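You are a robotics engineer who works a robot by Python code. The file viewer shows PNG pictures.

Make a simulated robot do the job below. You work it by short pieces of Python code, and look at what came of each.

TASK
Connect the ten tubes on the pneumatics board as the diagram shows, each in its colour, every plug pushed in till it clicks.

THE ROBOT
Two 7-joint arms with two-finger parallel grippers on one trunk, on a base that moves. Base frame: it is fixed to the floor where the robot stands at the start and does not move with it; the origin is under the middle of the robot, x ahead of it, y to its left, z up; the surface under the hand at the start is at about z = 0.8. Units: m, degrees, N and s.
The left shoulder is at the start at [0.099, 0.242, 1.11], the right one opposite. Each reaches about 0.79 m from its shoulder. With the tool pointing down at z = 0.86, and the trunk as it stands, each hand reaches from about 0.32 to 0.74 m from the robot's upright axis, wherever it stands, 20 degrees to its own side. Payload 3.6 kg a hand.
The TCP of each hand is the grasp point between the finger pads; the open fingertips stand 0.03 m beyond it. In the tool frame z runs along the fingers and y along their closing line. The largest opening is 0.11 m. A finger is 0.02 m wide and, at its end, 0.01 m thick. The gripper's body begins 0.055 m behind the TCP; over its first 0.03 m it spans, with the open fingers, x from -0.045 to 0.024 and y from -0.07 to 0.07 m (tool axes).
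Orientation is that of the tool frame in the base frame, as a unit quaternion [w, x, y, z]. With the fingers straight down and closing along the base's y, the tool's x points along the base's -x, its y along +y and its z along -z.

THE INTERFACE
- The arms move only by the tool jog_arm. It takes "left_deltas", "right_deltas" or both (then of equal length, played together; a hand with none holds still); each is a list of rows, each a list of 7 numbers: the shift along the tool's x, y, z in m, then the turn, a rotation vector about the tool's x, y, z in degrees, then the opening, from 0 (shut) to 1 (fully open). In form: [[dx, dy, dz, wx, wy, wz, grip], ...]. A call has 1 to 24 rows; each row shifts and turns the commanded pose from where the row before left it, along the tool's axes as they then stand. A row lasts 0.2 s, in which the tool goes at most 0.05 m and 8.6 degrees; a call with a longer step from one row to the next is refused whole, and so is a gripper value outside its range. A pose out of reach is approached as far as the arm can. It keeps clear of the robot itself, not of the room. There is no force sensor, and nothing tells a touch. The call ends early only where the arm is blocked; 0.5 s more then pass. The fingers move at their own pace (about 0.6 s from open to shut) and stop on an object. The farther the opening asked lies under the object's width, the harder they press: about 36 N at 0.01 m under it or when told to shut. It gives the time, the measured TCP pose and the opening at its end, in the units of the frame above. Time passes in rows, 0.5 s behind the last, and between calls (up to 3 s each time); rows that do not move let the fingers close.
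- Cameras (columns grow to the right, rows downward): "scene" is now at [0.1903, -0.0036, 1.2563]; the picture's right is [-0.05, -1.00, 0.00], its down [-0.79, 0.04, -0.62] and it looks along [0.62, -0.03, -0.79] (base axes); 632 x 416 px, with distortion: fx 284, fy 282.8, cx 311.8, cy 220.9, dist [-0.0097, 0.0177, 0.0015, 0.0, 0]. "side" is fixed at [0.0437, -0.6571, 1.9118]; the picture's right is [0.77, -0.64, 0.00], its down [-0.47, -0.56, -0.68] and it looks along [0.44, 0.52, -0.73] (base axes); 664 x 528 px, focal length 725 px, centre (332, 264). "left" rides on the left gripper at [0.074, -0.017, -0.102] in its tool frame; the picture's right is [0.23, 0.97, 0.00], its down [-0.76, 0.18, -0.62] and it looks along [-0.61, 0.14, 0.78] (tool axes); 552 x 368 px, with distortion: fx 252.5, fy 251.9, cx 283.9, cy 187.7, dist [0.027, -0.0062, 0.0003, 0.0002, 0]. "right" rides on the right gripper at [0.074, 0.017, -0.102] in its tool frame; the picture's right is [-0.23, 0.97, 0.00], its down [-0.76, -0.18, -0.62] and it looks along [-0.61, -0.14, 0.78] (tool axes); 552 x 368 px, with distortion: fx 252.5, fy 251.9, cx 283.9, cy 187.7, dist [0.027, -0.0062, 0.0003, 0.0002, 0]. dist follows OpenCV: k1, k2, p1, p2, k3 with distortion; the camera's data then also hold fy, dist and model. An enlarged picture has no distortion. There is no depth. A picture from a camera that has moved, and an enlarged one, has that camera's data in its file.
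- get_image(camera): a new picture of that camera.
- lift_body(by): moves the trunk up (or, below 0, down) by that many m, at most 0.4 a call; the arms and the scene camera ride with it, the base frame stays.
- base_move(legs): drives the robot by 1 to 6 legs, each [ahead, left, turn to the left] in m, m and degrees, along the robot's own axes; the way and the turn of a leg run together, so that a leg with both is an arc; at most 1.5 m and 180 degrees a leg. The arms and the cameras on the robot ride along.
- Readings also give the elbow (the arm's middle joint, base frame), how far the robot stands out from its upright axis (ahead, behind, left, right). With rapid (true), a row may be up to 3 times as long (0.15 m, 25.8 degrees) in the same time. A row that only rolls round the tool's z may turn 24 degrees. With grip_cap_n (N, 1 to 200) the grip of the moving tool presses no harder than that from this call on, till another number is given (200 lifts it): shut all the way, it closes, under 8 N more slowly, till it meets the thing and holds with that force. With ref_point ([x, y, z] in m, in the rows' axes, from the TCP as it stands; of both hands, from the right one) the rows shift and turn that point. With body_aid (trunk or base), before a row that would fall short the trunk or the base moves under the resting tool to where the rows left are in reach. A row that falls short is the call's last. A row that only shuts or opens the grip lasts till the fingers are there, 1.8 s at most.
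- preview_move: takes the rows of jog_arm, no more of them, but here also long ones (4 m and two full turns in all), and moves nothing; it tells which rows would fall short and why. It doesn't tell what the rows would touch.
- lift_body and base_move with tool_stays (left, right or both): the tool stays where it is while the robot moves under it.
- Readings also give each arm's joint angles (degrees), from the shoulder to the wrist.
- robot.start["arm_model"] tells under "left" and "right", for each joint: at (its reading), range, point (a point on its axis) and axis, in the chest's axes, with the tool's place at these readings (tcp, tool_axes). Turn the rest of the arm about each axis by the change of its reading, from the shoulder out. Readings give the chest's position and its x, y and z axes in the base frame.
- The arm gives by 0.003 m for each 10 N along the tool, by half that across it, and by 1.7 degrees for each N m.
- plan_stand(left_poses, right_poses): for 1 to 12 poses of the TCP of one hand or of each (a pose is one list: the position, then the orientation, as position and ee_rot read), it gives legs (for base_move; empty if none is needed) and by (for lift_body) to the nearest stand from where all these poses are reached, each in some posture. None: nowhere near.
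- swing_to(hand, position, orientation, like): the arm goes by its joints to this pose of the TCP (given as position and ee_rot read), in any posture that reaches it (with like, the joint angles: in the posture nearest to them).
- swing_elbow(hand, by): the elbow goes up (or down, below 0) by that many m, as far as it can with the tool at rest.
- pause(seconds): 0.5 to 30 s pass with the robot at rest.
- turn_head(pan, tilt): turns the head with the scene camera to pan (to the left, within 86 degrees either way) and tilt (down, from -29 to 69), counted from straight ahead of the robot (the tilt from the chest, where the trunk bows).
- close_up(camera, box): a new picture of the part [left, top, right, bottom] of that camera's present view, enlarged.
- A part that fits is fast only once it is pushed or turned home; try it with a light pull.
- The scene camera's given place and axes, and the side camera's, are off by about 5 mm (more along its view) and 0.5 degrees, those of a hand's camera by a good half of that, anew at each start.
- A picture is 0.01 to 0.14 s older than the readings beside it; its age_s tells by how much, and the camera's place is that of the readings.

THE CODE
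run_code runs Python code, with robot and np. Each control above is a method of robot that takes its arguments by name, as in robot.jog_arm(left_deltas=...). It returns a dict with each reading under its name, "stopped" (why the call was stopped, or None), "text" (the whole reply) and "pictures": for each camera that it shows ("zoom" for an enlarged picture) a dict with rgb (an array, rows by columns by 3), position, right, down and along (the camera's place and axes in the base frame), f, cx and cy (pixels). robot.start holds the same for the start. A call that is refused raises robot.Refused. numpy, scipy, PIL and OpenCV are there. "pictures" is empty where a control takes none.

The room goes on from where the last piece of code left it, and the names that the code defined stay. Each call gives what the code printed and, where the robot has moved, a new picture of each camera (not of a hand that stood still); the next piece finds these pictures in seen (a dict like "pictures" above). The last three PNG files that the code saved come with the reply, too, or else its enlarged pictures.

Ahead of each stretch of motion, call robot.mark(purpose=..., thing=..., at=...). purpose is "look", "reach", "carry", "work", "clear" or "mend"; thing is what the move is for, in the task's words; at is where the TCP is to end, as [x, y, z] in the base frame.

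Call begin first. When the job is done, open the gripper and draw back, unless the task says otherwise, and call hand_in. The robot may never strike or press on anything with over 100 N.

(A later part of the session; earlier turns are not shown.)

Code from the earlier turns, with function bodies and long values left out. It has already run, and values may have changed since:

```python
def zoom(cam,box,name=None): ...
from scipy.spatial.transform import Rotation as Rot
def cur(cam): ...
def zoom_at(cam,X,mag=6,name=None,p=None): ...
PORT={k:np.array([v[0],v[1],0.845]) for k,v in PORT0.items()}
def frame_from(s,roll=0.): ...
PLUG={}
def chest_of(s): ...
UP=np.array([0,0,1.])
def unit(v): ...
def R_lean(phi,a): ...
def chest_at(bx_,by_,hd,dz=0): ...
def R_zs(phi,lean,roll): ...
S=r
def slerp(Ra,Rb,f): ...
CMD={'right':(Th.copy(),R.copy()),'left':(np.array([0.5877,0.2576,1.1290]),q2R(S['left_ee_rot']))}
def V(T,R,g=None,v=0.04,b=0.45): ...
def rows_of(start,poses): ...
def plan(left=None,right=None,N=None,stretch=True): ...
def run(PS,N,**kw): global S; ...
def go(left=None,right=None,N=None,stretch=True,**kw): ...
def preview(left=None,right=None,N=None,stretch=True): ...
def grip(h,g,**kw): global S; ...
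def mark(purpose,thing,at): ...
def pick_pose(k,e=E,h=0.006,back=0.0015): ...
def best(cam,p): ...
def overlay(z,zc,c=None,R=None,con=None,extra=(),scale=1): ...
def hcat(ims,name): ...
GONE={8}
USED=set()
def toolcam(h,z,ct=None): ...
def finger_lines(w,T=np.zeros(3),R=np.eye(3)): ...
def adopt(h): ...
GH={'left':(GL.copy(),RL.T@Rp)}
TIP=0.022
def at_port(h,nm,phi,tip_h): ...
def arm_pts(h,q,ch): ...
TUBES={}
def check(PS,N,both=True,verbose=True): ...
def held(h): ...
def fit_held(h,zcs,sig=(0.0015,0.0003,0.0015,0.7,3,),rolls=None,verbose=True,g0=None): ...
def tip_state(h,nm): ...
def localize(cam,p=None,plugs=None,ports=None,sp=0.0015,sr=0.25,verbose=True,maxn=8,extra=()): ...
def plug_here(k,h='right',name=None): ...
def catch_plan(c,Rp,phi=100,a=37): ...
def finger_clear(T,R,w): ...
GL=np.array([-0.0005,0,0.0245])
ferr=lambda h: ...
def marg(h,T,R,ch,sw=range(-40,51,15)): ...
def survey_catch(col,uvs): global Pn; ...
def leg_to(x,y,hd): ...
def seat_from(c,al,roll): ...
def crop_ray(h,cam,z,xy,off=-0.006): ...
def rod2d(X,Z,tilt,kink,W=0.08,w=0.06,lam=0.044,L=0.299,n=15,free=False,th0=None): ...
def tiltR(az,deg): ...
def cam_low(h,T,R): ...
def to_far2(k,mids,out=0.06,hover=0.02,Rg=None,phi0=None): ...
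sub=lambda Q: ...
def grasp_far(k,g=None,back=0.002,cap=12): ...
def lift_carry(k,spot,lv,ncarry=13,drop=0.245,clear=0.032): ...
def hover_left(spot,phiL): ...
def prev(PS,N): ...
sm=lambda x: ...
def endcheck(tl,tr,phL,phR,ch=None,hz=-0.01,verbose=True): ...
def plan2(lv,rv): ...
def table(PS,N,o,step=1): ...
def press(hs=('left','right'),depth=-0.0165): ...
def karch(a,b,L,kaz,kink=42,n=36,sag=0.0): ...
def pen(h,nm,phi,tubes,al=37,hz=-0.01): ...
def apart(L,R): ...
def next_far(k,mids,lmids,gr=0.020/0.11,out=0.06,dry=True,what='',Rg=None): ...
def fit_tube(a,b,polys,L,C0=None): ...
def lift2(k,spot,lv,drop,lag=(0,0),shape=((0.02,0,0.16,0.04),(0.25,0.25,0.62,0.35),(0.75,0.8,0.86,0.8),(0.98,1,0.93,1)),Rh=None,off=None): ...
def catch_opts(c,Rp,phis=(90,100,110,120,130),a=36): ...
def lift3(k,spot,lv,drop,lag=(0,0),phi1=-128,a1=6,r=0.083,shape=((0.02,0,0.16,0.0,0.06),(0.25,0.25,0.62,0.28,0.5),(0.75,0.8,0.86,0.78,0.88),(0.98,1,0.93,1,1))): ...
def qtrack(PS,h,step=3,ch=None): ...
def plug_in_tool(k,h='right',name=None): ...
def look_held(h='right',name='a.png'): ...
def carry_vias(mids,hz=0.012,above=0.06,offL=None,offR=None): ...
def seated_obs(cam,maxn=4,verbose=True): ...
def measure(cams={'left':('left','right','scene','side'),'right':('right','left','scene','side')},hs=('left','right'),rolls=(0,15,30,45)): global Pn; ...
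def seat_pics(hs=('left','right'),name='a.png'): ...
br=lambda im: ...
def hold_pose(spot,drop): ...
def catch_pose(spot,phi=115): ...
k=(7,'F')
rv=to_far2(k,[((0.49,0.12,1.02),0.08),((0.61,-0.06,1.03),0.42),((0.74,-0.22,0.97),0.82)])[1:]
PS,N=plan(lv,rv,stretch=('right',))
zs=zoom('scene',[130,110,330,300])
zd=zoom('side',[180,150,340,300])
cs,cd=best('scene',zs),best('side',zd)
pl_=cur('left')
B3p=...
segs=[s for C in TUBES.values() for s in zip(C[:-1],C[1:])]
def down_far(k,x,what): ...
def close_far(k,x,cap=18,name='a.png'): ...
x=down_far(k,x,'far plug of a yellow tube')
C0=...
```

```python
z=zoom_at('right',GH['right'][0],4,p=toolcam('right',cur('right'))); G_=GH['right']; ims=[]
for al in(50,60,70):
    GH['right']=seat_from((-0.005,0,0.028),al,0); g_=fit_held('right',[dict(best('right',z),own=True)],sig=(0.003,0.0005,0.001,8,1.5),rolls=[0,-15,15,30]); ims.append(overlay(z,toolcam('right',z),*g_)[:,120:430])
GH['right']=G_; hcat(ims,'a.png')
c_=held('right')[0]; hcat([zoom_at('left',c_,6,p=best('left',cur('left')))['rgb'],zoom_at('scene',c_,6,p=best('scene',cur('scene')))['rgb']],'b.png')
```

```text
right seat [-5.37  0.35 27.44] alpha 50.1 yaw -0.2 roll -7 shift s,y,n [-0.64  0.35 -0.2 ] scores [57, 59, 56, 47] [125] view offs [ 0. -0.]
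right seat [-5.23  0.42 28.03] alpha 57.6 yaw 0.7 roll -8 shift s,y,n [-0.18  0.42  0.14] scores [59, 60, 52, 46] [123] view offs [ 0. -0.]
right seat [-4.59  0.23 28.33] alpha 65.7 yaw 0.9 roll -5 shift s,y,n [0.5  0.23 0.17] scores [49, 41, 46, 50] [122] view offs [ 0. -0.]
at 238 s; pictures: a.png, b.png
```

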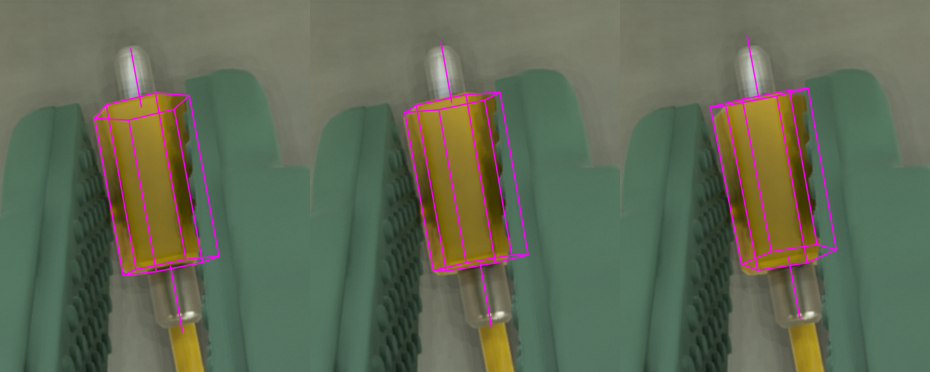

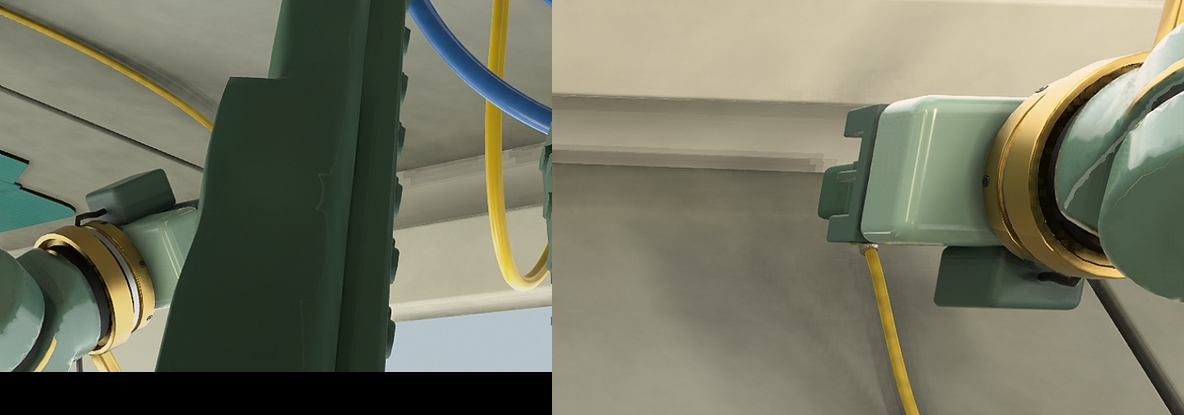

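```python
T,R=pick_pose(k,h=0.0072,back=0.002); mark('mend','set the askew yellow plug down and grip it anew',T)
Tn=CMD['right'][0]; g20=0.021/0.11
run({'right':[(Tn+(T-Tn)*f,R,0.0) for f in(0.35,0.75,0.93,1)]+[(T,R,g20)]*2},6)
GONE.discard(7); x=plug_in_tool(k,name='a.png'); print(x)
```

```text
rows 6 t 239.8
right: at [0.8283, -0.2937, 0.827] off [-2.4  1.9  2.9] mm 0.64 deg w 0.0214 q [  99   49 -120   60   58  -18 -115] elbow [0.424, -0.2942, 1.0772]
plug seen off (world mm) [ 2.2 -0.5 -3.5] -0.0 inl 0.9
[ 0.0022 -0.0005 -0.0035 -0.    ]
at 240 s; pictures: scene, right, side, a.png
```

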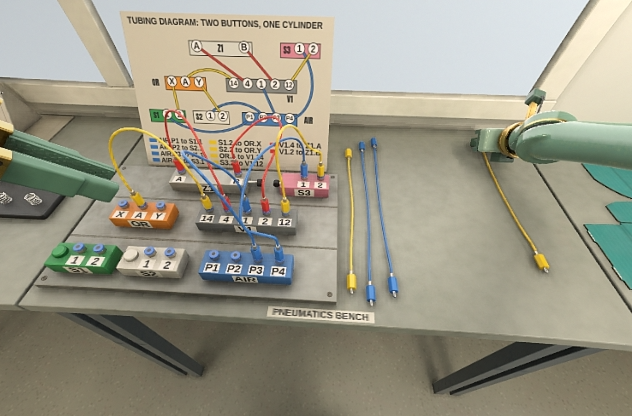

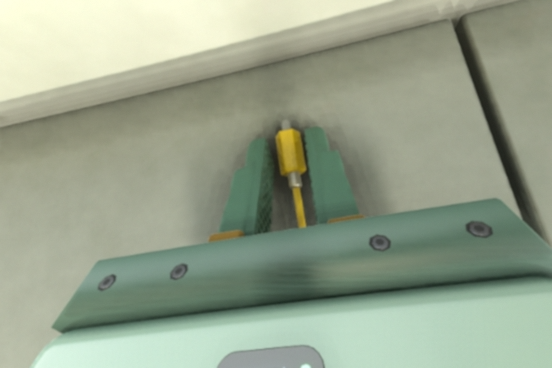

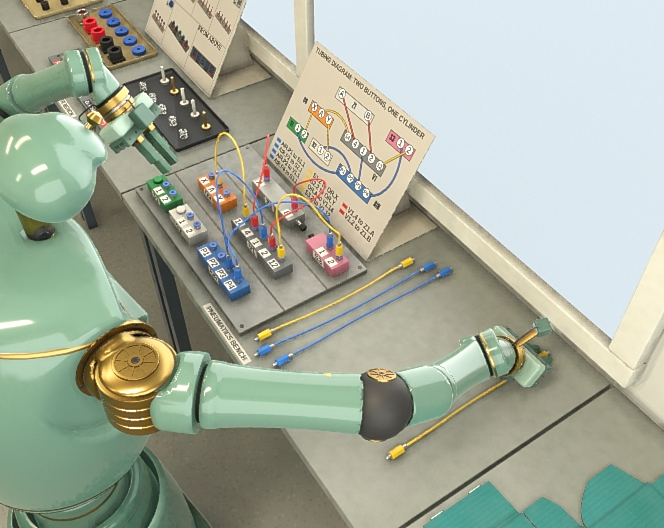

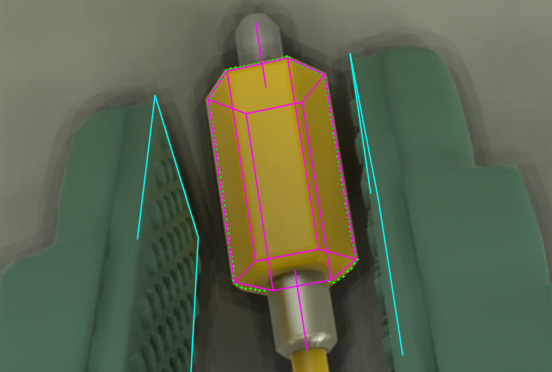

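```python
PLUG[k]['c']=PLUG[k]['c']+[0.001,-0.0005,0]
T,R=pick_pose(k,e=34,h=0.0078,back=0.001); T0,R0=CMD['right']
run({'right':[((T0+T)/2+UP*0.003,slerp(R0,R,0.6),g20),(T+UP*0.002,R,g20),(T,R,g20)]},3); x=plug_in_tool(k,name='b.png')
def close_far(k,x,cap=18,name='a.png'):
    grip('right',0.0,grip_cap_n=cap); T,R=CMD['right']
    Rp=frame_from(PLUG[k]['s']); c_=R.T@(PLUG[k]['c']+x[:3]-unit(R@[-0.51,0,0.85])*0.0018-T); c_[1]=0; GH['right']=(c_,R.T@Rp); GONE.add(k[0])
    run({'right':[(T+UP*d_-PLUG[k]['s']*d_*0.1,R,0.0) for d_ in(0.004,0.014,0.03)]},3); look_held(name=name)
close_far(k,x)
```

```text
rows 3 t 240.8
right: at [0.8298, -0.2935, 0.8249] off [-1.1  2.6  2.7] mm 0.52 deg w 0.0214 q [  92   52 -109   61   41  -18 -105] elbow [0.4109, -0.3021, 1.0591]
plug seen off (world mm) [ 1.6 -0.  -4.1] -0.4 inl 0.9
grip None 241.7
right: at [0.8297, -0.2936, 0.8249] off [-1.2  2.5  2.7] mm 0.54 deg w 0.0138 q [  92   52 -109   61   40  -18 -105] elbow [0.4109, -0.3021, 1.0591]
rows 3 t 242.7
right: at [0.8249, -0.2952, 0.8515] off [-3.   0.6 -0.7] mm 0.41 deg w 0.0138 q [  98   54 -112   66   46  -21 -108] elbow [0.4064, -0.3144, 1.0764]
right seat [-4.41 -0.03 28.49] alpha 34.0 yaw -0.6 roll 2 shift s,y,n [ 0.01 -0.03 -0.16] scores [62, 62, 63, 50] [131] view offs [-0.  0.]
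at 243 s; pictures: scene, right, side, b.png, a.png
```

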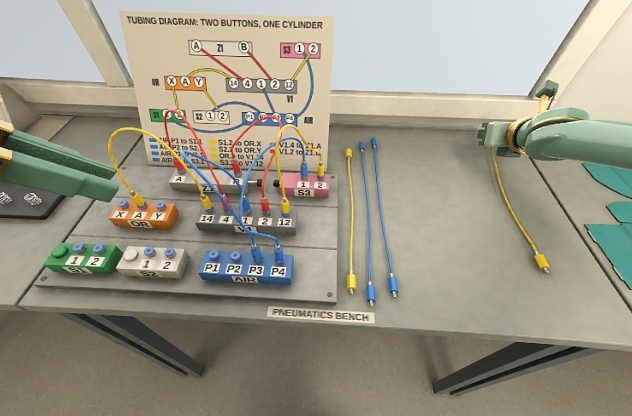

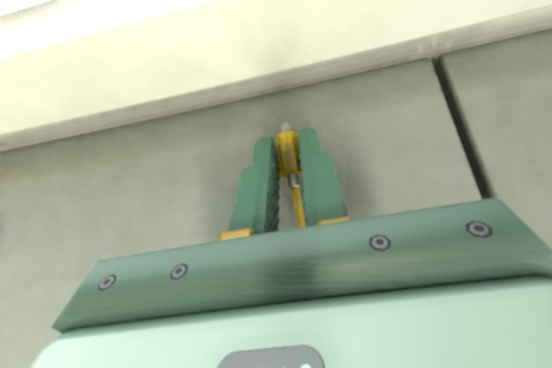

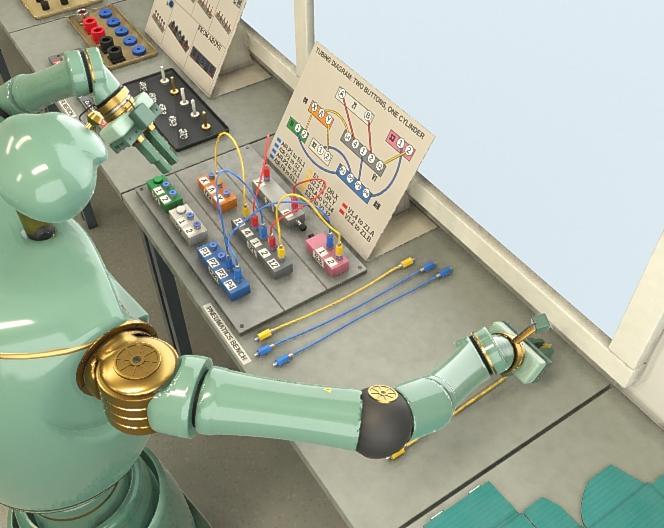

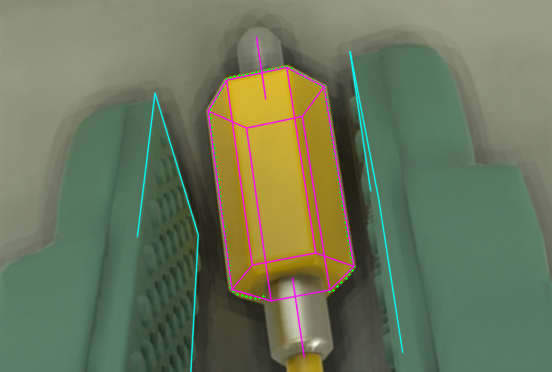

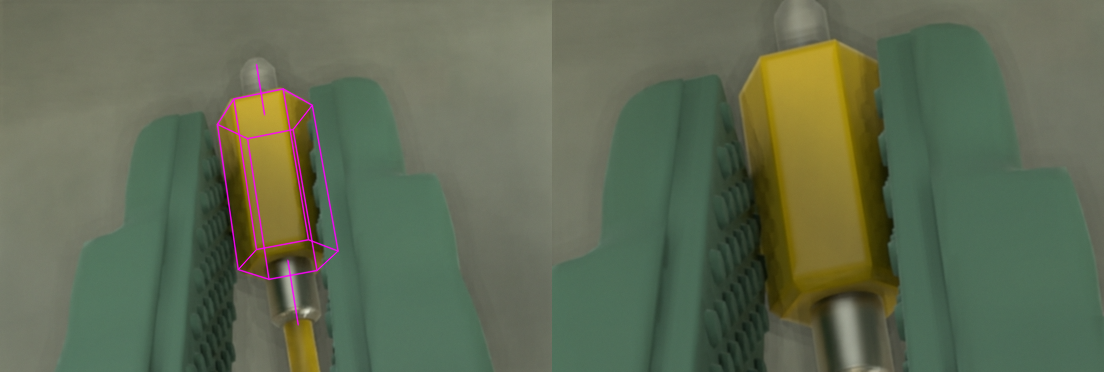

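```python
spot=(0.515,-0.06); hv=hover_left(spot,122); lv=[V((0.455,0.15,1.04),hv['R']),hv]
Rh=R_zs(200,30,-60)
PS,N=lift2(k,spot,lv,0.245,lag=(0,0.012),shape=((0.03,0.04,0.14,0.05),(0.25,0.3,0.58,0.35),(0.72,0.82,0.85,0.8),(0.98,1,0.925,1))); o=check(PS,N); r_=prev(PS,N); q=qtrack(PS,'left',5)
def arm_clear(h,q,ch=None):
    P,r=arm_pts(h,q,ch or chest_of(S)); return {k_:int(1000*(np.linalg.norm(P[:,None]-C[None],axis=2)-r[:,None]).min()) for k_,C in TUBES.items()}
print(arm_clear('left',q))
mark('carry','yellow tube',PS['right'][-1][0]); run(PS,N)
```

```text
hands apart min 124 | ferrules apart max 749 end 188 | left: over things 84 diagram 287 tubes 45 | right: over things 28 diagram 290 tubes 295
rows 19 every row is in reach
  4          err   0.0 margin    5 q [ 95  48 -56 139 117 -95  58] elbow [0.38 0.62 1.09]
  9          err   0.0 margin    5 q [101  26 -72 135 101 -92  76] elbow [0.45 0.53 1.11]
  14         err   0.0 margin   12 q [ 97   9 -82 121  85 -89  79] elbow [0.48 0.43 1.08]
  18         err   0.0 margin   21 q [ 91  -2 -87 108  76 -85  75] elbow [0.47 0.37 1.04]
{'Y1': 143, 'B4': 117, 'R1': 184, 'R2': 166, 'Y2': 144, 'B3': 47}
rows 19 t 247.5
left: at [0.4812, -0.01, 0.923] off [-2.8  0.3 -1.2] mm 0.22 deg w 0.04 q [ 80  -3 -79 108  74 -97  72] elbow [0.4566, 0.3661, 0.9918]
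right: at [0.5481, -0.1211, 1.0869] off [-3.   2.  -1.7] mm 0.31 deg w 0.0137 q [ 144   75 -104  129  125  -96    7] elbow [0.2908, -0.3756, 1.1712]
at 248 s; pictures: scene, right, left, side
```

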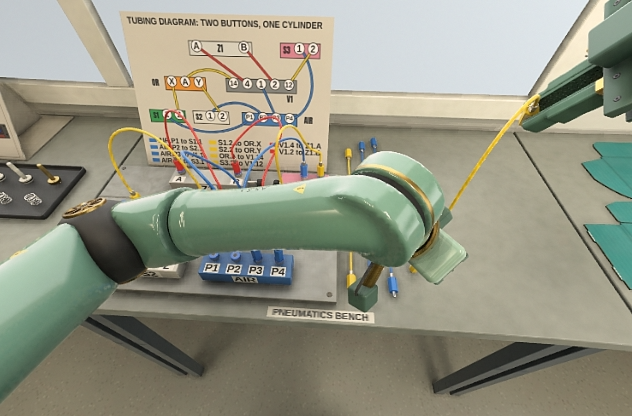

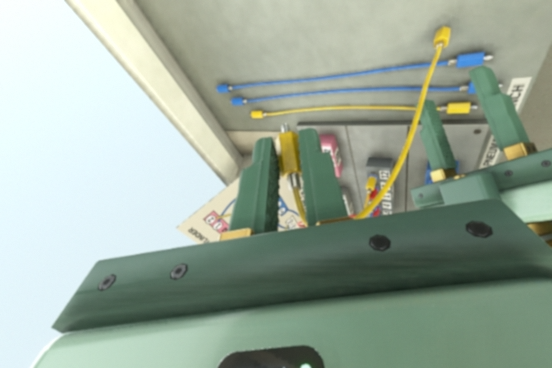

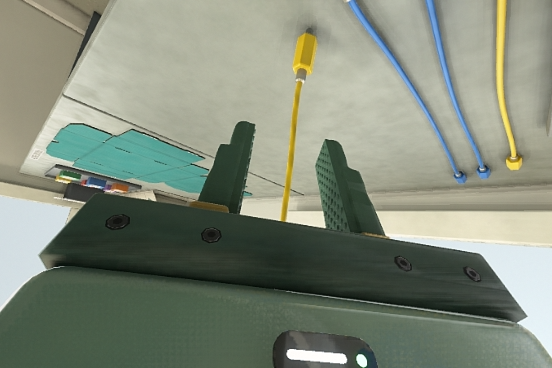

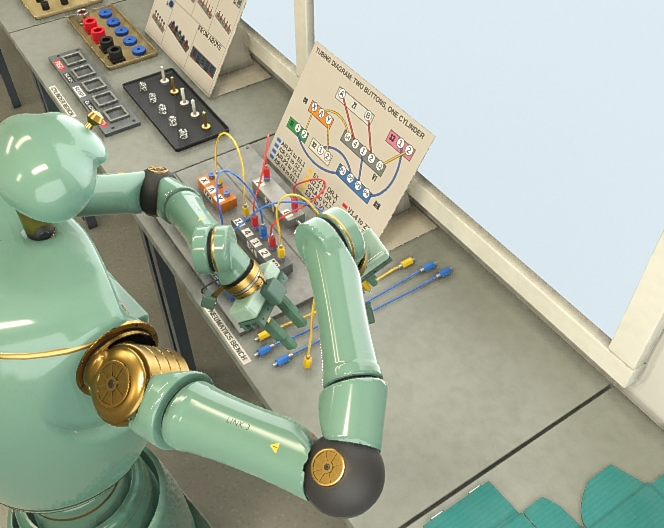

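```python
c,Rp=survey_catch('y',{'left':(305,53),'right':(442,37)}); catch_opts(c,Rp,(110,120,130,140,150))
```

```text
left seen [(0, 'F')] dropped [] rms 0.03 
   true-cmd mm [-0.2  0.1 -0.8] deg [0.02 0.12 0.02]
right seen [(2, 'N'), (0, 'N'), (0, 'F'), (2, 'F'), (1, 'F')] dropped [] rms 0.95 
   true-cmd mm [-0.3  0.9 -1. ] deg [-0.15  0.08 -0.22]
centre [ 0.505  -0.0347  0.8217] axis [-0.0115  0.0649 -0.9978] tilt 3.8 inliers 0.77
rays [0.0012179749697936036, 0.001217974969793417] tip [ 0.5047 -0.0332  0.7998] corner azimuth 25
right seat [-4.48 -0.15 28.38] alpha 33.3 yaw -0.5 roll -0 shift s,y,n [-0.12 -0.15 -0.01] scores [161, 158, 132, 129] [136, 131] view offs [-0.    0.   -0.05  1.96]
held - standing [ 0.0598 -0.0785  0.2424]
110 roll 55 (np.float64(12.7), np.float64(30.0)) 76.8 19
120 roll 5 (np.float64(12.4), np.float64(28.0)) 76.3 17
130 roll 15 (np.float64(12.1), np.float64(25.9)) 75.5 14
140 roll 25 (np.float64(11.9), np.float64(23.7)) 74.6 11
150 roll 35 (np.float64(11.6), np.float64(20.5)) 73.4 8
at 248 s; pictures: a.png, b.png
```

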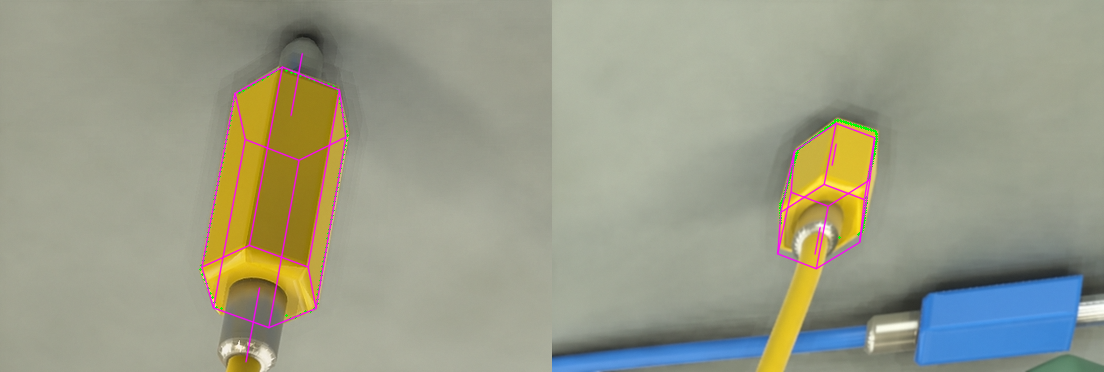

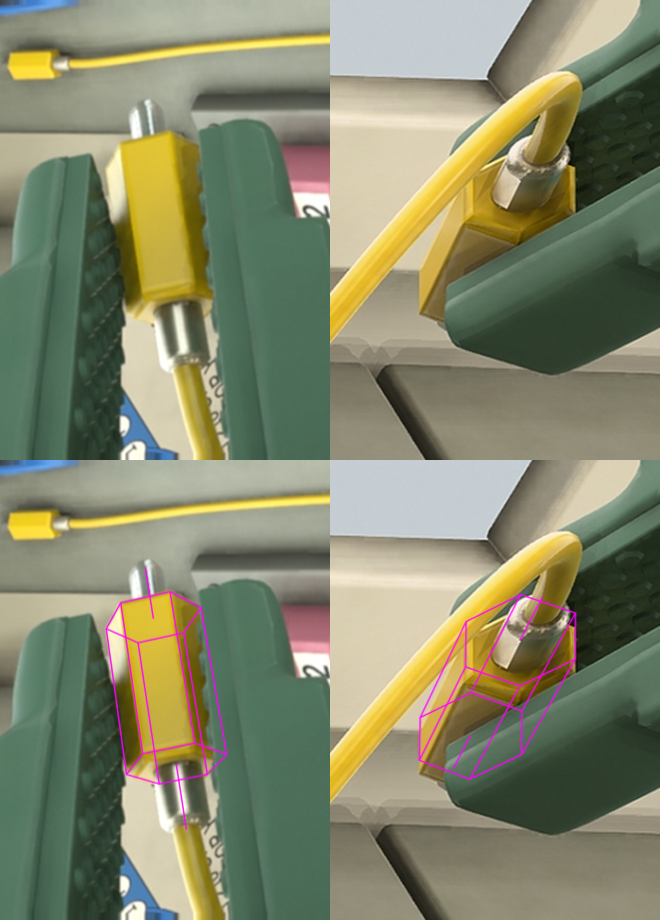

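```python
def fclear(T,R,w,skip=()):
    """least distance (mm) of the fingers to seated plugs: body, ferrule, first 2 cm of tube"""
    P=np.array([[x,sg*(w/2+f*(0.010 if z>0.012 else 0.0148+(0.012-z)*0.09)),z] for sg in(1,-1) for x in np.linspace(-.0105,.0105,8) for f in(0,0.5,0.8,1) for z in np.r_[np.arange(-0.05,0.0121,0.002),np.arange(0.014,0.0301,0.002)]])
    P=T+P@R.T; out=[]
    for r,h0,h1 in((0.0074,0,0.024),(0.004,0.024,0.034),(0.002,0.034,0.052)):
        d=1
        for nm in USED:
            if nm in skip: continue
            D=P-PORT[nm]; dr=np.hypot(D[:,0],D[:,1])-r; dh=np.maximum(h0-D[:,2],D[:,2]-h1)
            d=min(d,np.where((dr>0)&(dh>0),np.hypot(dr,dh),np.maximum(dr,dh)).min())
        out.append(round(d*1000,1))
    return out
def ipose2(nm,phi,al,seat=GL,hz=-0.0102): R=R_lean(phi,al); return PORT[nm]+UP*(hz+TIP)-R@seat,R
print('V1.1 as it was',[(p,fclear(*ipose2('V1.1',p,37),0.0117,('V1.1',))) for p in(128,145)])
ch=chest_of(S)
for al in(26,30,35):
    for pl in(130,138,145,152):
        L=ipose2('OR.Y',pl,al); print(al,pl,fclear(*L,0.0117),pen('left','OR.Y',pl,TUBES,al)[0],[(pr,apart(L,ipose2('S2.2',pr,33.5,GH['right'][0]))) for pr in(190,200,210,220)],marg('left',*L,chest_at(0.08,0.3,0),range(-40,51,22)))
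for pr in(180,190,200,210,220): print(pr,pen('right','S2.2',pr,TUBES,33.5)[0])
```

```text
V1.1 as it was [(128, [np.float64(-1.4), np.float64(-1.1), np.float64(-0.4)]), (145, [np.float64(2.9), np.float64(5.6), np.float64(6.2)])]
26 130 [np.float64(1.1), np.float64(0.4), np.float64(0.4)] {'Y2': -10} [(190, 34), (200, 43), (210, 51), (220, 56)] 37
26 138 [np.float64(1.3), np.float64(3.3), np.float64(3.8)] {'Y2': -7} [(190, 33), (200, 38), (210, 43), (220, 48)] 35
26 145 [np.float64(3.1), np.float64(5.7), np.float64(6.2)] {'Y2': -3} [(190, 27), (200, 35), (210, 39), (220, 43)] 34
26 152 [np.float64(5.2), np.float64(7.6), np.float64(8.3)] {'Y2': 0} [(190, 10), (200, 21), (210, 32), (220, 37)] 33
30 130 [np.float64(0.1), np.float64(-0.2), np.float64(0.4)] {'Y2': -8} [(190, 30), (200, 40), (210, 49), (220, 56)] 35
30 138 [np.float64(0.6), np.float64(3.1), np.float64(3.8)] {'Y2': -3} [(190, 27), (200, 35), (210, 41), (220, 46)] 33
30 145 [np.float64(3.1), np.float64(5.6), np.float64(6.3)] {'Y2': 0} [(190, 25), (200, 30), (210, 35), (220, 40)] 31
30 152 [np.float64(5.1), np.float64(7.7), np.float64(8.3)] {'Y2': 5} [(190, 14), (200, 23), (210, 32), (220, 34)] 30
35 130 [np.float64(-1.1), np.float64(-0.2), np.float64(0.6)] {'Y2': -3} [(190, 26), (200, 37), (210, 46), (220, 55)] 33
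35 138 [np.float64(0.4), np.float64(3.1), np.float64(3.9)] {'Y2': 1} [(190, 20), (200, 30), (210, 38), (220, 45)] 30
35 145 [np.float64(2.9), np.float64(5.6), np.float64(6.4)] {'Y2': 3} [(190, 19), (200, 26), (210, 31), (220, 37)] 28
35 152 [np.float64(5.0), np.float64(7.7), np.float64(8.5)] {'Y2': 5} [(190, 16), (200, 21), (210, 26), (220, 30)] 27
180 {}
190 {}
200 {'B3': 18}
210 {'B3': 11}
220 {'B3': 5}
at 248 s; pictures: none, as the robot has not moved
```

```python
def catch(c,Rp,lv,what):
    mark('reach',what,lv[-1]['T'])
    go(left=lv); T,R=CMD['left']; GH['left']=(R.T@(c-T),R.T@Rp)
    z=zoom_at('left',c,4,p=best('left',cur('left')))
    g=fit_held('left',[dict(best('left',z),own=True)],sig=(0.002,0.002,0.0007,2,1))
    im=overlay(z,toolcam('left',z),*g,extra=finger_lines(S['left_width'])); d=g[0]-GH['left'][0]
    if np.linalg.norm(d)<0.005:
        if np.linalg.norm(d)>0.0017: run({'left':[(T+R@d,R,0.0)]},1); CMD['left']=(T,R)
        grip('left',0.0); z=zoom_at('left',GL,4,p=toolcam('left',cur('left')))
        GH['left']=fit_held('left',[dict(best('left',z),own=True)],sig=(0.002,0.0003,0.0007,0.7,1),rolls=[0,15,30,45])
        hcat([im,overlay(z,toolcam('left',z),*GH['left'])],'a.png')
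    else: print('NOT CLOSED'); hcat([im],'a.png')
c=c-UP*0.001
lv=catch_plan(c,Rp,143,33); PS,N=plan(lv); o=check(PS,N); r_=preview(lv); print(finger_clear(lv[-1]['T'],lv[-1]['R'],0.028))
if 'every row is in reach' in r_['text']: catch(c,Rp,lv,'free plug of the yellow tube')
```

```text
hands apart min 106 | ferrules apart max 255 end 255 | left: over things -1 diagram 270 tubes 134 | right: over things 239 diagram 363 tubes 300
rows 7 every row is in reach
(np.float64(11.1), np.float64(22.5))
rows 7 t 249.5
left: at [0.4929, -0.0284, 0.8404] off [-1.3 -0.7 -1.2] mm 0.89 deg w 0.0285 q [  77  -14  -89   92   69 -104   94] elbow [0.4375, 0.3091, 0.975]
left seat [-0.38  2.09 23.47] alpha 33.9 yaw 0.4 roll 85 shift s,y,n [-0.8   2.09 -0.66] scores [134] [201] view offs [ 0. -0.]
rows 1 t 250.3
left: at [0.4929, -0.0275, 0.841] off [-2.  -1.8 -1.6] mm 0.80 deg w 0.0119 q [  77  -13  -88   93   69 -105   94] elbow [0.4389, 0.3114, 0.975]
grip None 250.6
left: at [0.4929, -0.0276, 0.841] off [-1.3  0.1 -0.6] mm 0.87 deg w 0.0119 q [  77  -13  -88   93   69 -105   94] elbow [0.4389, 0.3114, 0.975]
left seat [-0.84 -0.05 23.61] alpha 33.8 yaw 0.5 roll 29 shift s,y,n [-0.93 -0.05 -0.2 ] scores [48, 52, 52, 52] [94] view offs [-0. -0.]
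at 251 s; pictures: scene, left, side, a.png
```

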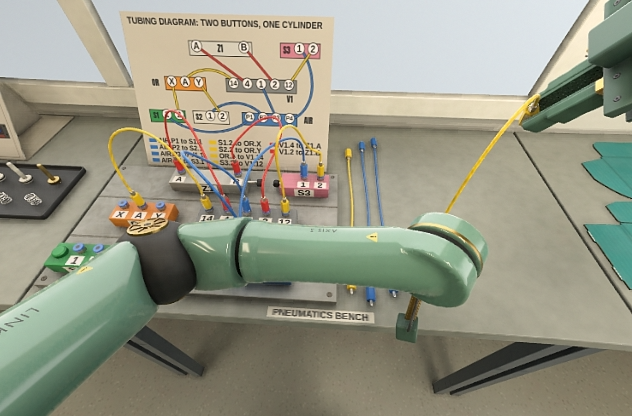

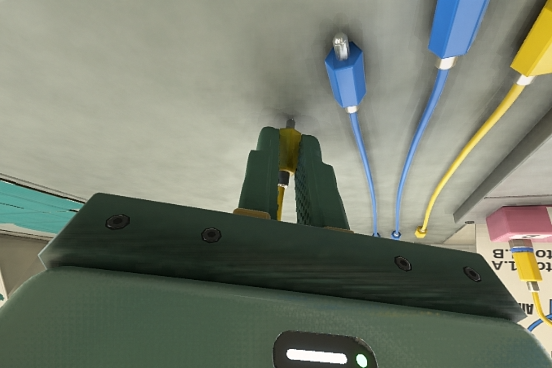

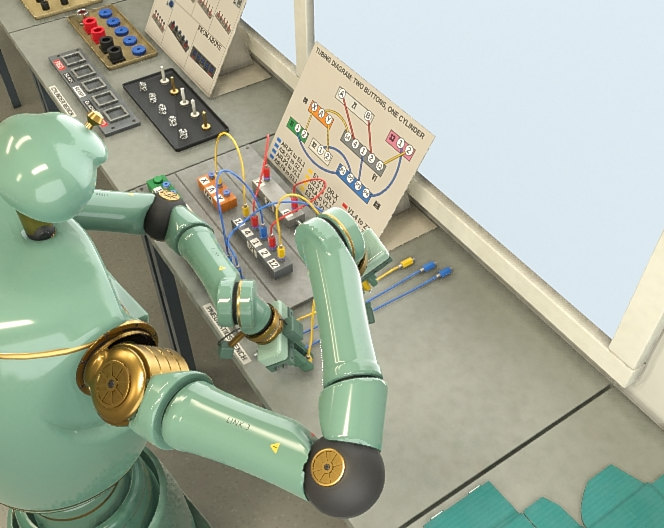

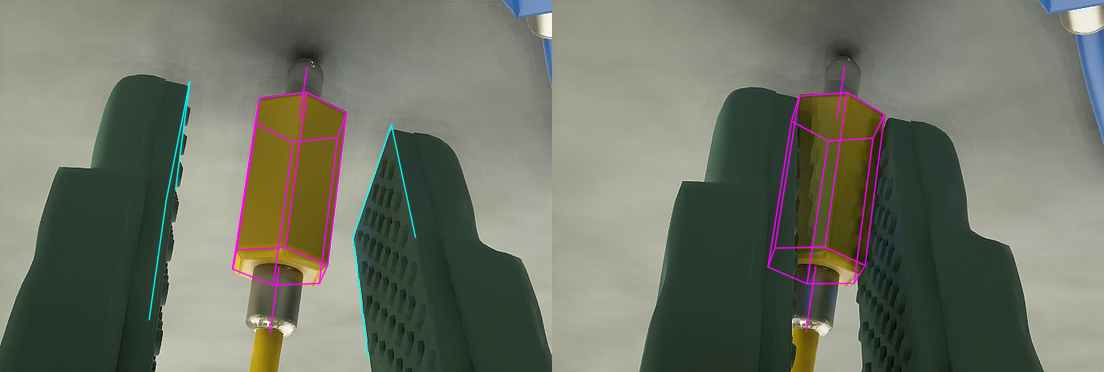

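```python
TGT={'left':'OR.Y','right':'S2.2'}
for phL,phR in[(146,205),(146,210),(146,215),(146,220)]: endcheck('OR.Y','S2.2',phL,phR)
PHI={'left':146,'right':212}
lv,rv=carry_vias([((0.50,-0.015,0.94),(0.55,-0.13,1.10),0.05),((0.55,0.09,1.10),(0.51,-0.06,1.11),0.4),((0.595,0.42,1.11),(0.49,0.33,1.105),0.97)],offL=(-0.012,0.0),offR=(-0.008,0.0))
PS,N=plan2(lv,rv); o=check(PS,N); table(PS,N,o); prev(PS,N); q=qtrack(PS,'right',5); print(arm_clear('right',q)); q=qtrack(PS,'left',5); print(arm_clear('left',q))
```

```text
146 205 apart 29 | left floor 2 diag 159 tubes 3 | right floor 4 tubes 30 margins 33 7
146 210 apart 31 | left floor 2 diag 159 tubes 3 | right floor 4 tubes 25 margins 33 9
146 215 apart 34 | left floor 2 diag 159 tubes 3 | right floor 4 tubes 20 margins 33 11
146 220 apart 36 | left floor 2 diag 159 tubes 3 | right floor 4 tubes 16 margins 33 13
hands apart min 29 | ferrules apart max 239 end 115 | left: over things 19 diagram 170 tubes 8 | right: over things 26 diagram 266 tubes 15
0 [ 0.495 -0.025  0.861] [ 0.551 -0.124  1.09 ] [105 239  19 276 137 242 365 301]
1 [ 0.498 -0.02   0.901] [ 0.55  -0.127  1.095] [ 92 210  58 281 143 247 369 305]
2 [ 0.503 -0.008  0.938] [ 0.547 -0.123  1.099] [ 83 183  96 285 150 251 371 304]
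3 [0.511 0.009 0.973] [ 0.541 -0.114  1.102] [ 78 159 131 288 146 254 372 298]
4 [0.521 0.028 1.006] [ 0.533 -0.101  1.104] [ 59 140 164 291 138 257 372 290]
5 [0.531 0.05  1.038] [ 0.525 -0.086  1.106] [ 50 128 196 293 136 259 372 281]
6 [0.54  0.078 1.064] [ 0.518 -0.061  1.108] [ 49 124 222 295 122 261 368 263]
7 [0.549 0.113 1.082] [ 0.513 -0.027  1.108] [ 52 123 203 298 100 262 360 236]
8 [0.556 0.149 1.094] [0.508 0.012 1.108] [ 55 123 214 300  85 263 353 207]
9 [0.562 0.184 1.1  ] [0.505 0.052 1.108] [ 55 123 220 302  80 263 349 181]
10 [0.567 0.218 1.104] [0.502 0.092 1.108] [ 53 122 224 302  86 226 349 159]
11 [0.572 0.252 1.105] [0.5   0.131 1.108] [ 49 121 225 302  69 226 352 140]
12 [0.577 0.285 1.106] [0.498 0.171 1.107] [ 47 120 226 301  61 225 358 112]
13 [0.581 0.319 1.105] [0.496 0.211 1.105] [ 44 120 225 300  55 224 362  87]
14 [0.587 0.351 1.101] [0.495 0.25  1.1  ] [ 43 120 222 296  60 219 364  69]
15 [0.592 0.383 1.093] [0.494 0.289 1.09 ] [ 41 120 213 290  74 210 364  52]
16 [0.598 0.41  1.076] [0.495 0.324 1.073] [ 40 119 196 279  63 193 358  47]
17 [0.604 0.424 1.043] [0.499 0.346 1.041] [ 37 117 164 259  35 162 342  50]
18 [0.61  0.426 1.005] [0.503 0.356 1.005] [ 34 114 126 236  19 126 321  48]
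19 [0.613 0.428 0.971] [0.507 0.362 0.972] [ 31 112  92 216  22  93 302  24]
20 [0.616 0.428 0.942] [0.509 0.366 0.944] [ 29 111  63 200  21  65 288  15]
21 [0.616 0.428 0.919] [0.509 0.366 0.921] [ 29 111  39 188  16  41 278  20]
22 [0.622 0.428 0.904] [0.513 0.366 0.906] [ 31 113  25 176  12  27 270  20]
23 [0.628 0.428 0.903] [0.517 0.366 0.905] [ 32 115  24 170   8  26 266  18]
rows 24 every row is in reach
  4          err   0.0 margin   14 q [ 127   73  -80  130  131 -105   26] elbow [ 0.31 -0.37  1.16]
  9          err   0.0 margin   11 q [ 129   45  -80  132  127 -103   72] elbow [ 0.41 -0.28  1.21]
  14         err   0.0 margin   15 q [129   8 -83 111 117 -99 102] elbow [ 0.47 -0.08  1.25]
  19         err   0.0 margin   11 q [111 -12 -92  93  93 -95 110] elbow [0.48 0.02 1.15]
  23         err   0.0 margin   10 q [ 97 -13 -92  90  81 -97 107] elbow [0.48 0.03 1.07]
{'Y1': 137, 'B4': 127, 'R1': 191, 'R2': 207, 'Y2': 204, 'B3': 71}
  4          err   0.0 margin   12 q [ 105   -4  -80  102   99 -107   99] elbow [0.48 0.36 1.12]
  9          err   0.0 margin   27 q [ 116   25  -74  113  115 -103   84] elbow [0.45 0.52 1.18]
  14         err   0.0 margin   27 q [ 110   52  -68  116  121 -101   60] elbow [0.36 0.64 1.14]
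  19         err   0.0 margin   27 q [ 87  64 -66 115 103 -81  38] elbow [0.31 0.67 1.07]
  23         err   0.0 margin   30 q [ 78  61 -67 111  93 -72  32] elbow [0.31 0.67 1.04]
{'Y1': 268, 'B4': 229, 'R1': 271, 'R2': 185, 'Y2': 100, 'B3': 146}
at 251 s; pictures: scene, side
```

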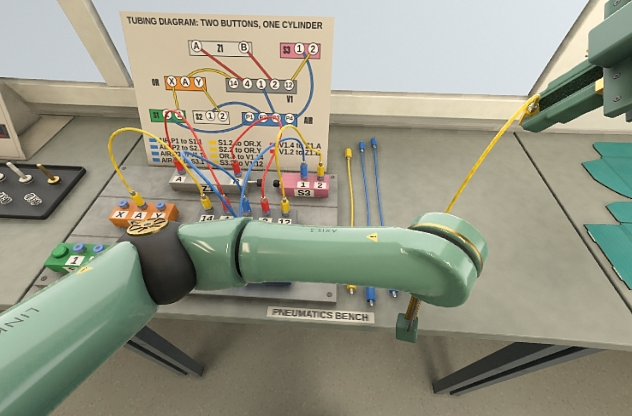

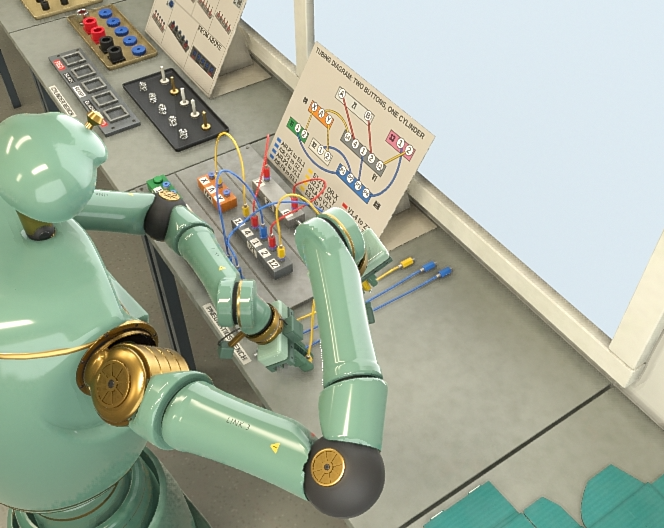

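```python
lv,rv=carry_vias([((0.50,-0.015,0.94),(0.55,-0.135,1.10),0.05),((0.555,0.095,1.10),(0.51,-0.065,1.11),0.4),((0.60,0.42,1.11),(0.485,0.33,1.105),0.97)],offL=(-0.008,0.0),offR=(-0.016,0.0))
PS,N=plan2(lv,rv); o=check(PS,N)
PP={h:PS[h]+[(*at_port(h,TGT[h],PHI[h],-0.018),0.0)] for h in PS}; idx=list(range(0,N,2))+[N-1,N]
r_=robot.preview_move(**{h+'_deltas':rows_of(CMD[h],[PP[h][i] for i in idx]) for h in PP}); print(N,r_['text'])
if 'every row is in reach' in r_['text']:
    mark('carry','yellow tube to S2.2 and OR.Y',rv[-1]['T']); run(PS,N); measure()
```

```text
hands apart min 32 | ferrules apart max 240 end 115 | left: over things 18 diagram 170 tubes 8 | right: over things 26 diagram 266 tubes 18
25 every row is in reach
rows 25 t 256.7
left: at [0.6303, 0.4295, 0.9067] off [2.7 1.  3.6] mm 0.84 deg w 0.0119 q [  48   42  -22  111   92 -107   33] elbow [0.3183, 0.605, 0.9246]
right: at [0.5156, 0.3667, 0.9053] off [-1.2  0.7  0.1] mm 0.27 deg w 0.0137 q [ 119  -17 -110   91   89  -71  111] elbow [0.4658, 0.0476, 1.1755]
   OR.A [1.4 3.1] 0.77
   V1.14 [2.7 1.1] 0.9
   V1.4 [1.7 0.9] 0.83
   V1.2 [1.4 0.6] 0.9
left seen ['OR.X', 'OR.Y', 'OR.A*', 'V1.14*', 'V1.4*', 'V1.2*'] dropped [] rms 0.72 
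   true-cmd mm [2.5 1.3 1.6] deg [ 0.17 -0.16 -0.47]
   V1.4 [ 1.4 -1.3] 0.89
   V1.14 [ 1.7 -1.1] 0.92
   V1.2 [ 1.1 -1.5] 0.96
   Z1.B [ 2.3 -2.9] 0.78
right seen ['P1', 'P2', 'S2.2', 'S2.1', 'S1.2', 'V1.4*', 'V1.14*', 'V1.2*'] dropped ['Z1.B*'] rms 0.37 
   true-cmd mm [-1.4  1.7 -1. ] deg [ 0.09 -0.14  0.03]
left seat [-0.72 -0.18 23.22] alpha 33.8 yaw 0.2 roll 36 shift s,y,n [-0.26 -0.18 -0.32] scores [68, 69, 74, 74] [89, 24, 1, 9] view offs [-0.    0.   -0.07 -0.21  0.03  0.   -0.09 -0.07]
    left OR.Y tip - port mm [ 2.1  1.3 13.9] axis [-0.002 -0.001 -1.   ]
right seat [-3.51  0.07 26.74] alpha 33.5 yaw 0.1 roll -4 shift s,y,n [-0.85  0.07 -1.71] scores [82, 69, 70, 79] [144, 5, 4] view offs [ 0.    0.    0.06  0.   -0.07  0.1 ]
    right S2.2 tip - port mm [-3.1  1.2 11.9] axis [-0.006  0.009 -1.   ]
at 257 s; pictures: scene, right, left, side, a.png, b.png
```

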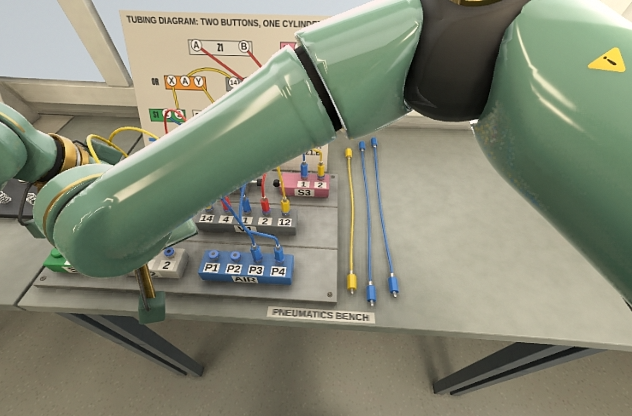

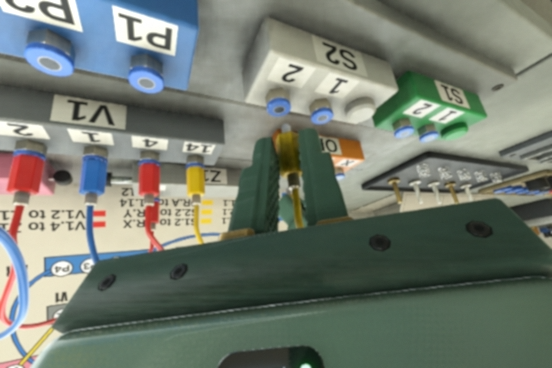

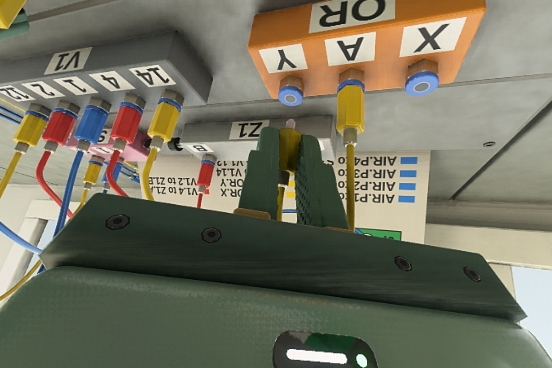

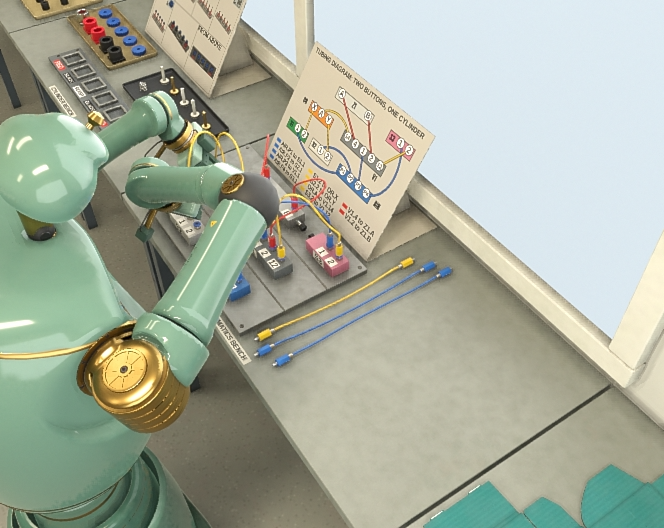

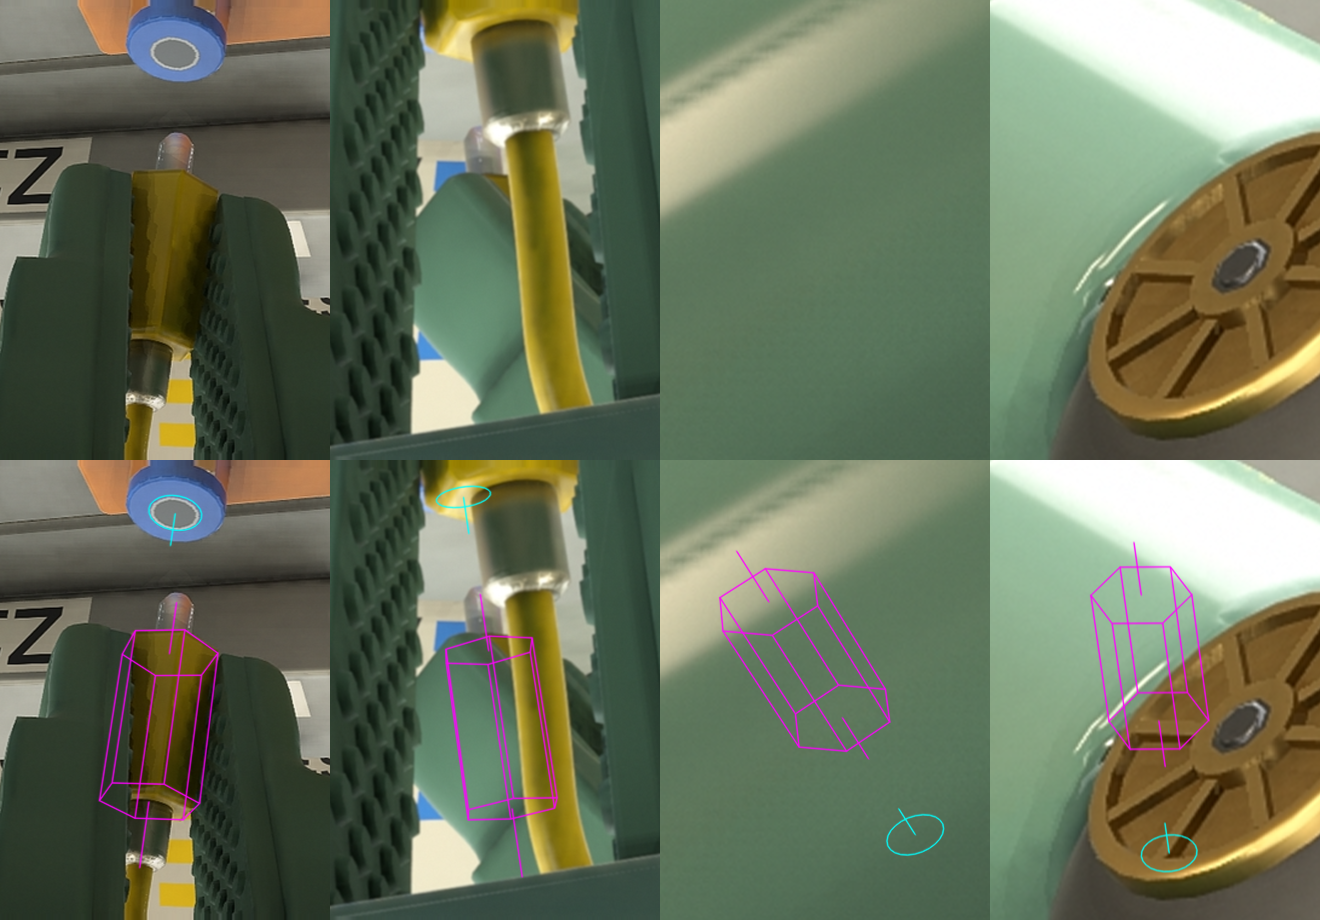

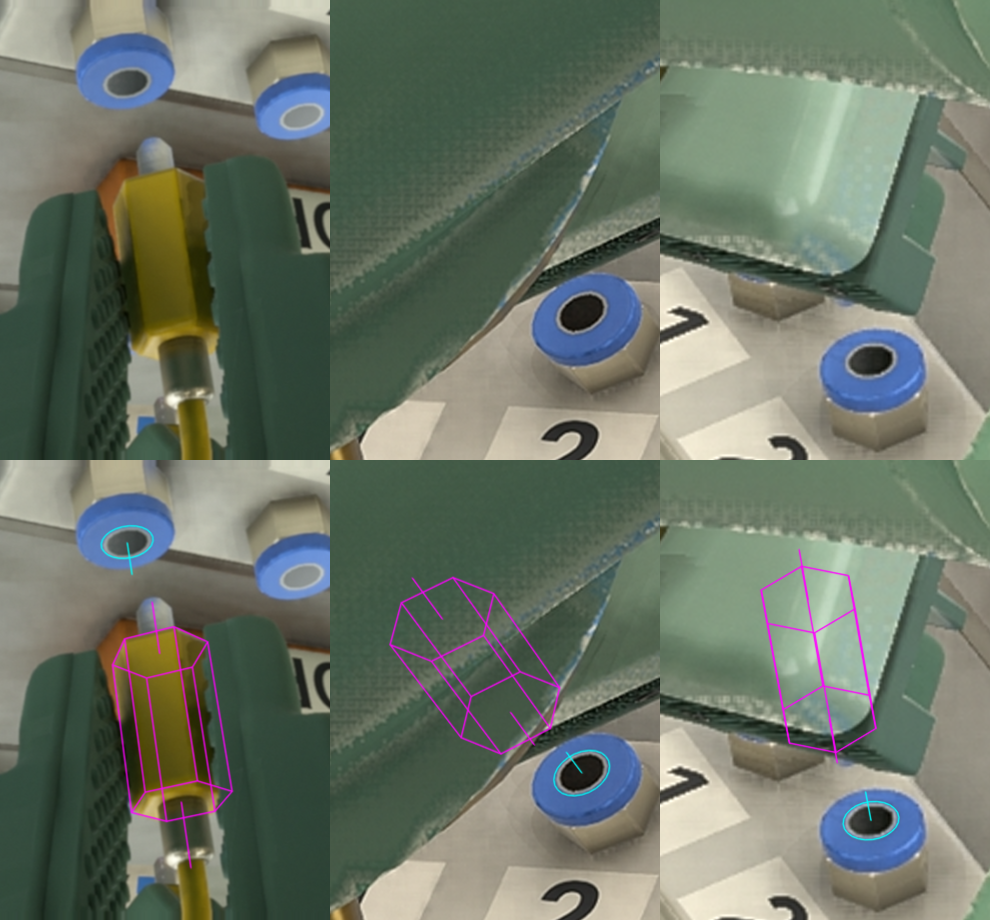

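```python
z=zoom_at('right',GH['right'][0],4,p=toolcam('right',cur('right')))
GH['right']=fit_held('right',[dict(best('right',z),own=True)],sig=(0.0015,0.0003,0.0002,1.5,0.7),rolls=[0,-15,15],g0=seat_from((-0.0043,0,0.0282),33.6,0))
print(tip_state('right','S2.2'),tip_state('left','OR.Y'))
print(fclear(*at_port('left','OR.Y',146,-0.0102),0.0119))
press(); seat_pics()
```

```text
right seat [-4.27 -0.07 28.22] alpha 33.7 yaw 0.1 roll -4 shift s,y,n [ 0.04 -0.07 -0.01] scores [77, 77, 67] [143] view offs [-0.  0.]
[-1.805   1.8325 11.0557] [ 2.1308  1.3496 13.9154]
[np.float64(3.0), np.float64(5.6), np.float64(6.2)]
rows 5 t 258.1
left: at [0.6281, 0.4283, 0.89] off [ 0.2 -0.1  1.7] mm 0.27 deg w 0.0119 q [  46   41  -21  111   90 -105   31] elbow [0.3076, 0.605, 0.915]
right: at [0.5181, 0.3663, 0.8928] off [1.1 0.3 2.2] mm 0.39 deg w 0.0137 q [ 118  -18 -112   91   87  -70  111] elbow [0.4667, 0.0478, 1.1683]
rows 5 t 259.5
left: at [0.6275, 0.4276, 0.8822] off [-0.4 -0.8  7.9] mm 1.34 deg w 0.0119 q [  43   41  -20  111   88 -102   29] elbow [0.3011, 0.6014, 0.9099]
right: at [0.516, 0.3652, 0.8839] off [-1.  -0.8  7.3] mm 0.75 deg w 0.0135 q [ 114  -17 -111   90   84  -73  112] elbow [0.4715, 0.0451, 1.1507]
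left seen ['OR.X', 'OR.A*', 'V1.14*', 'V1.4*', 'V1.2*'] dropped [] rms 0.88 
   true-cmd mm [-0.6  0.1  7. ] deg [-0.33  0.04  0.12]
     left OR.Y tip - port mm [-0.6 -0.2 -9.5]
right seen ['P1', 'P2', 'S2.1', 'S1.2', 'S1.1', 'V1.4*', 'V1.14*', 'V1.2*'] dropped [] rms 0.41 
   true-cmd mm [-0.9 -0.4  6.3] deg [ 0.26 -0.53 -0.31]
     right S2.2 tip - port mm [ -0.5  -0.3 -10. ]
at 260 s; pictures: scene, right, left, side, a.png
```

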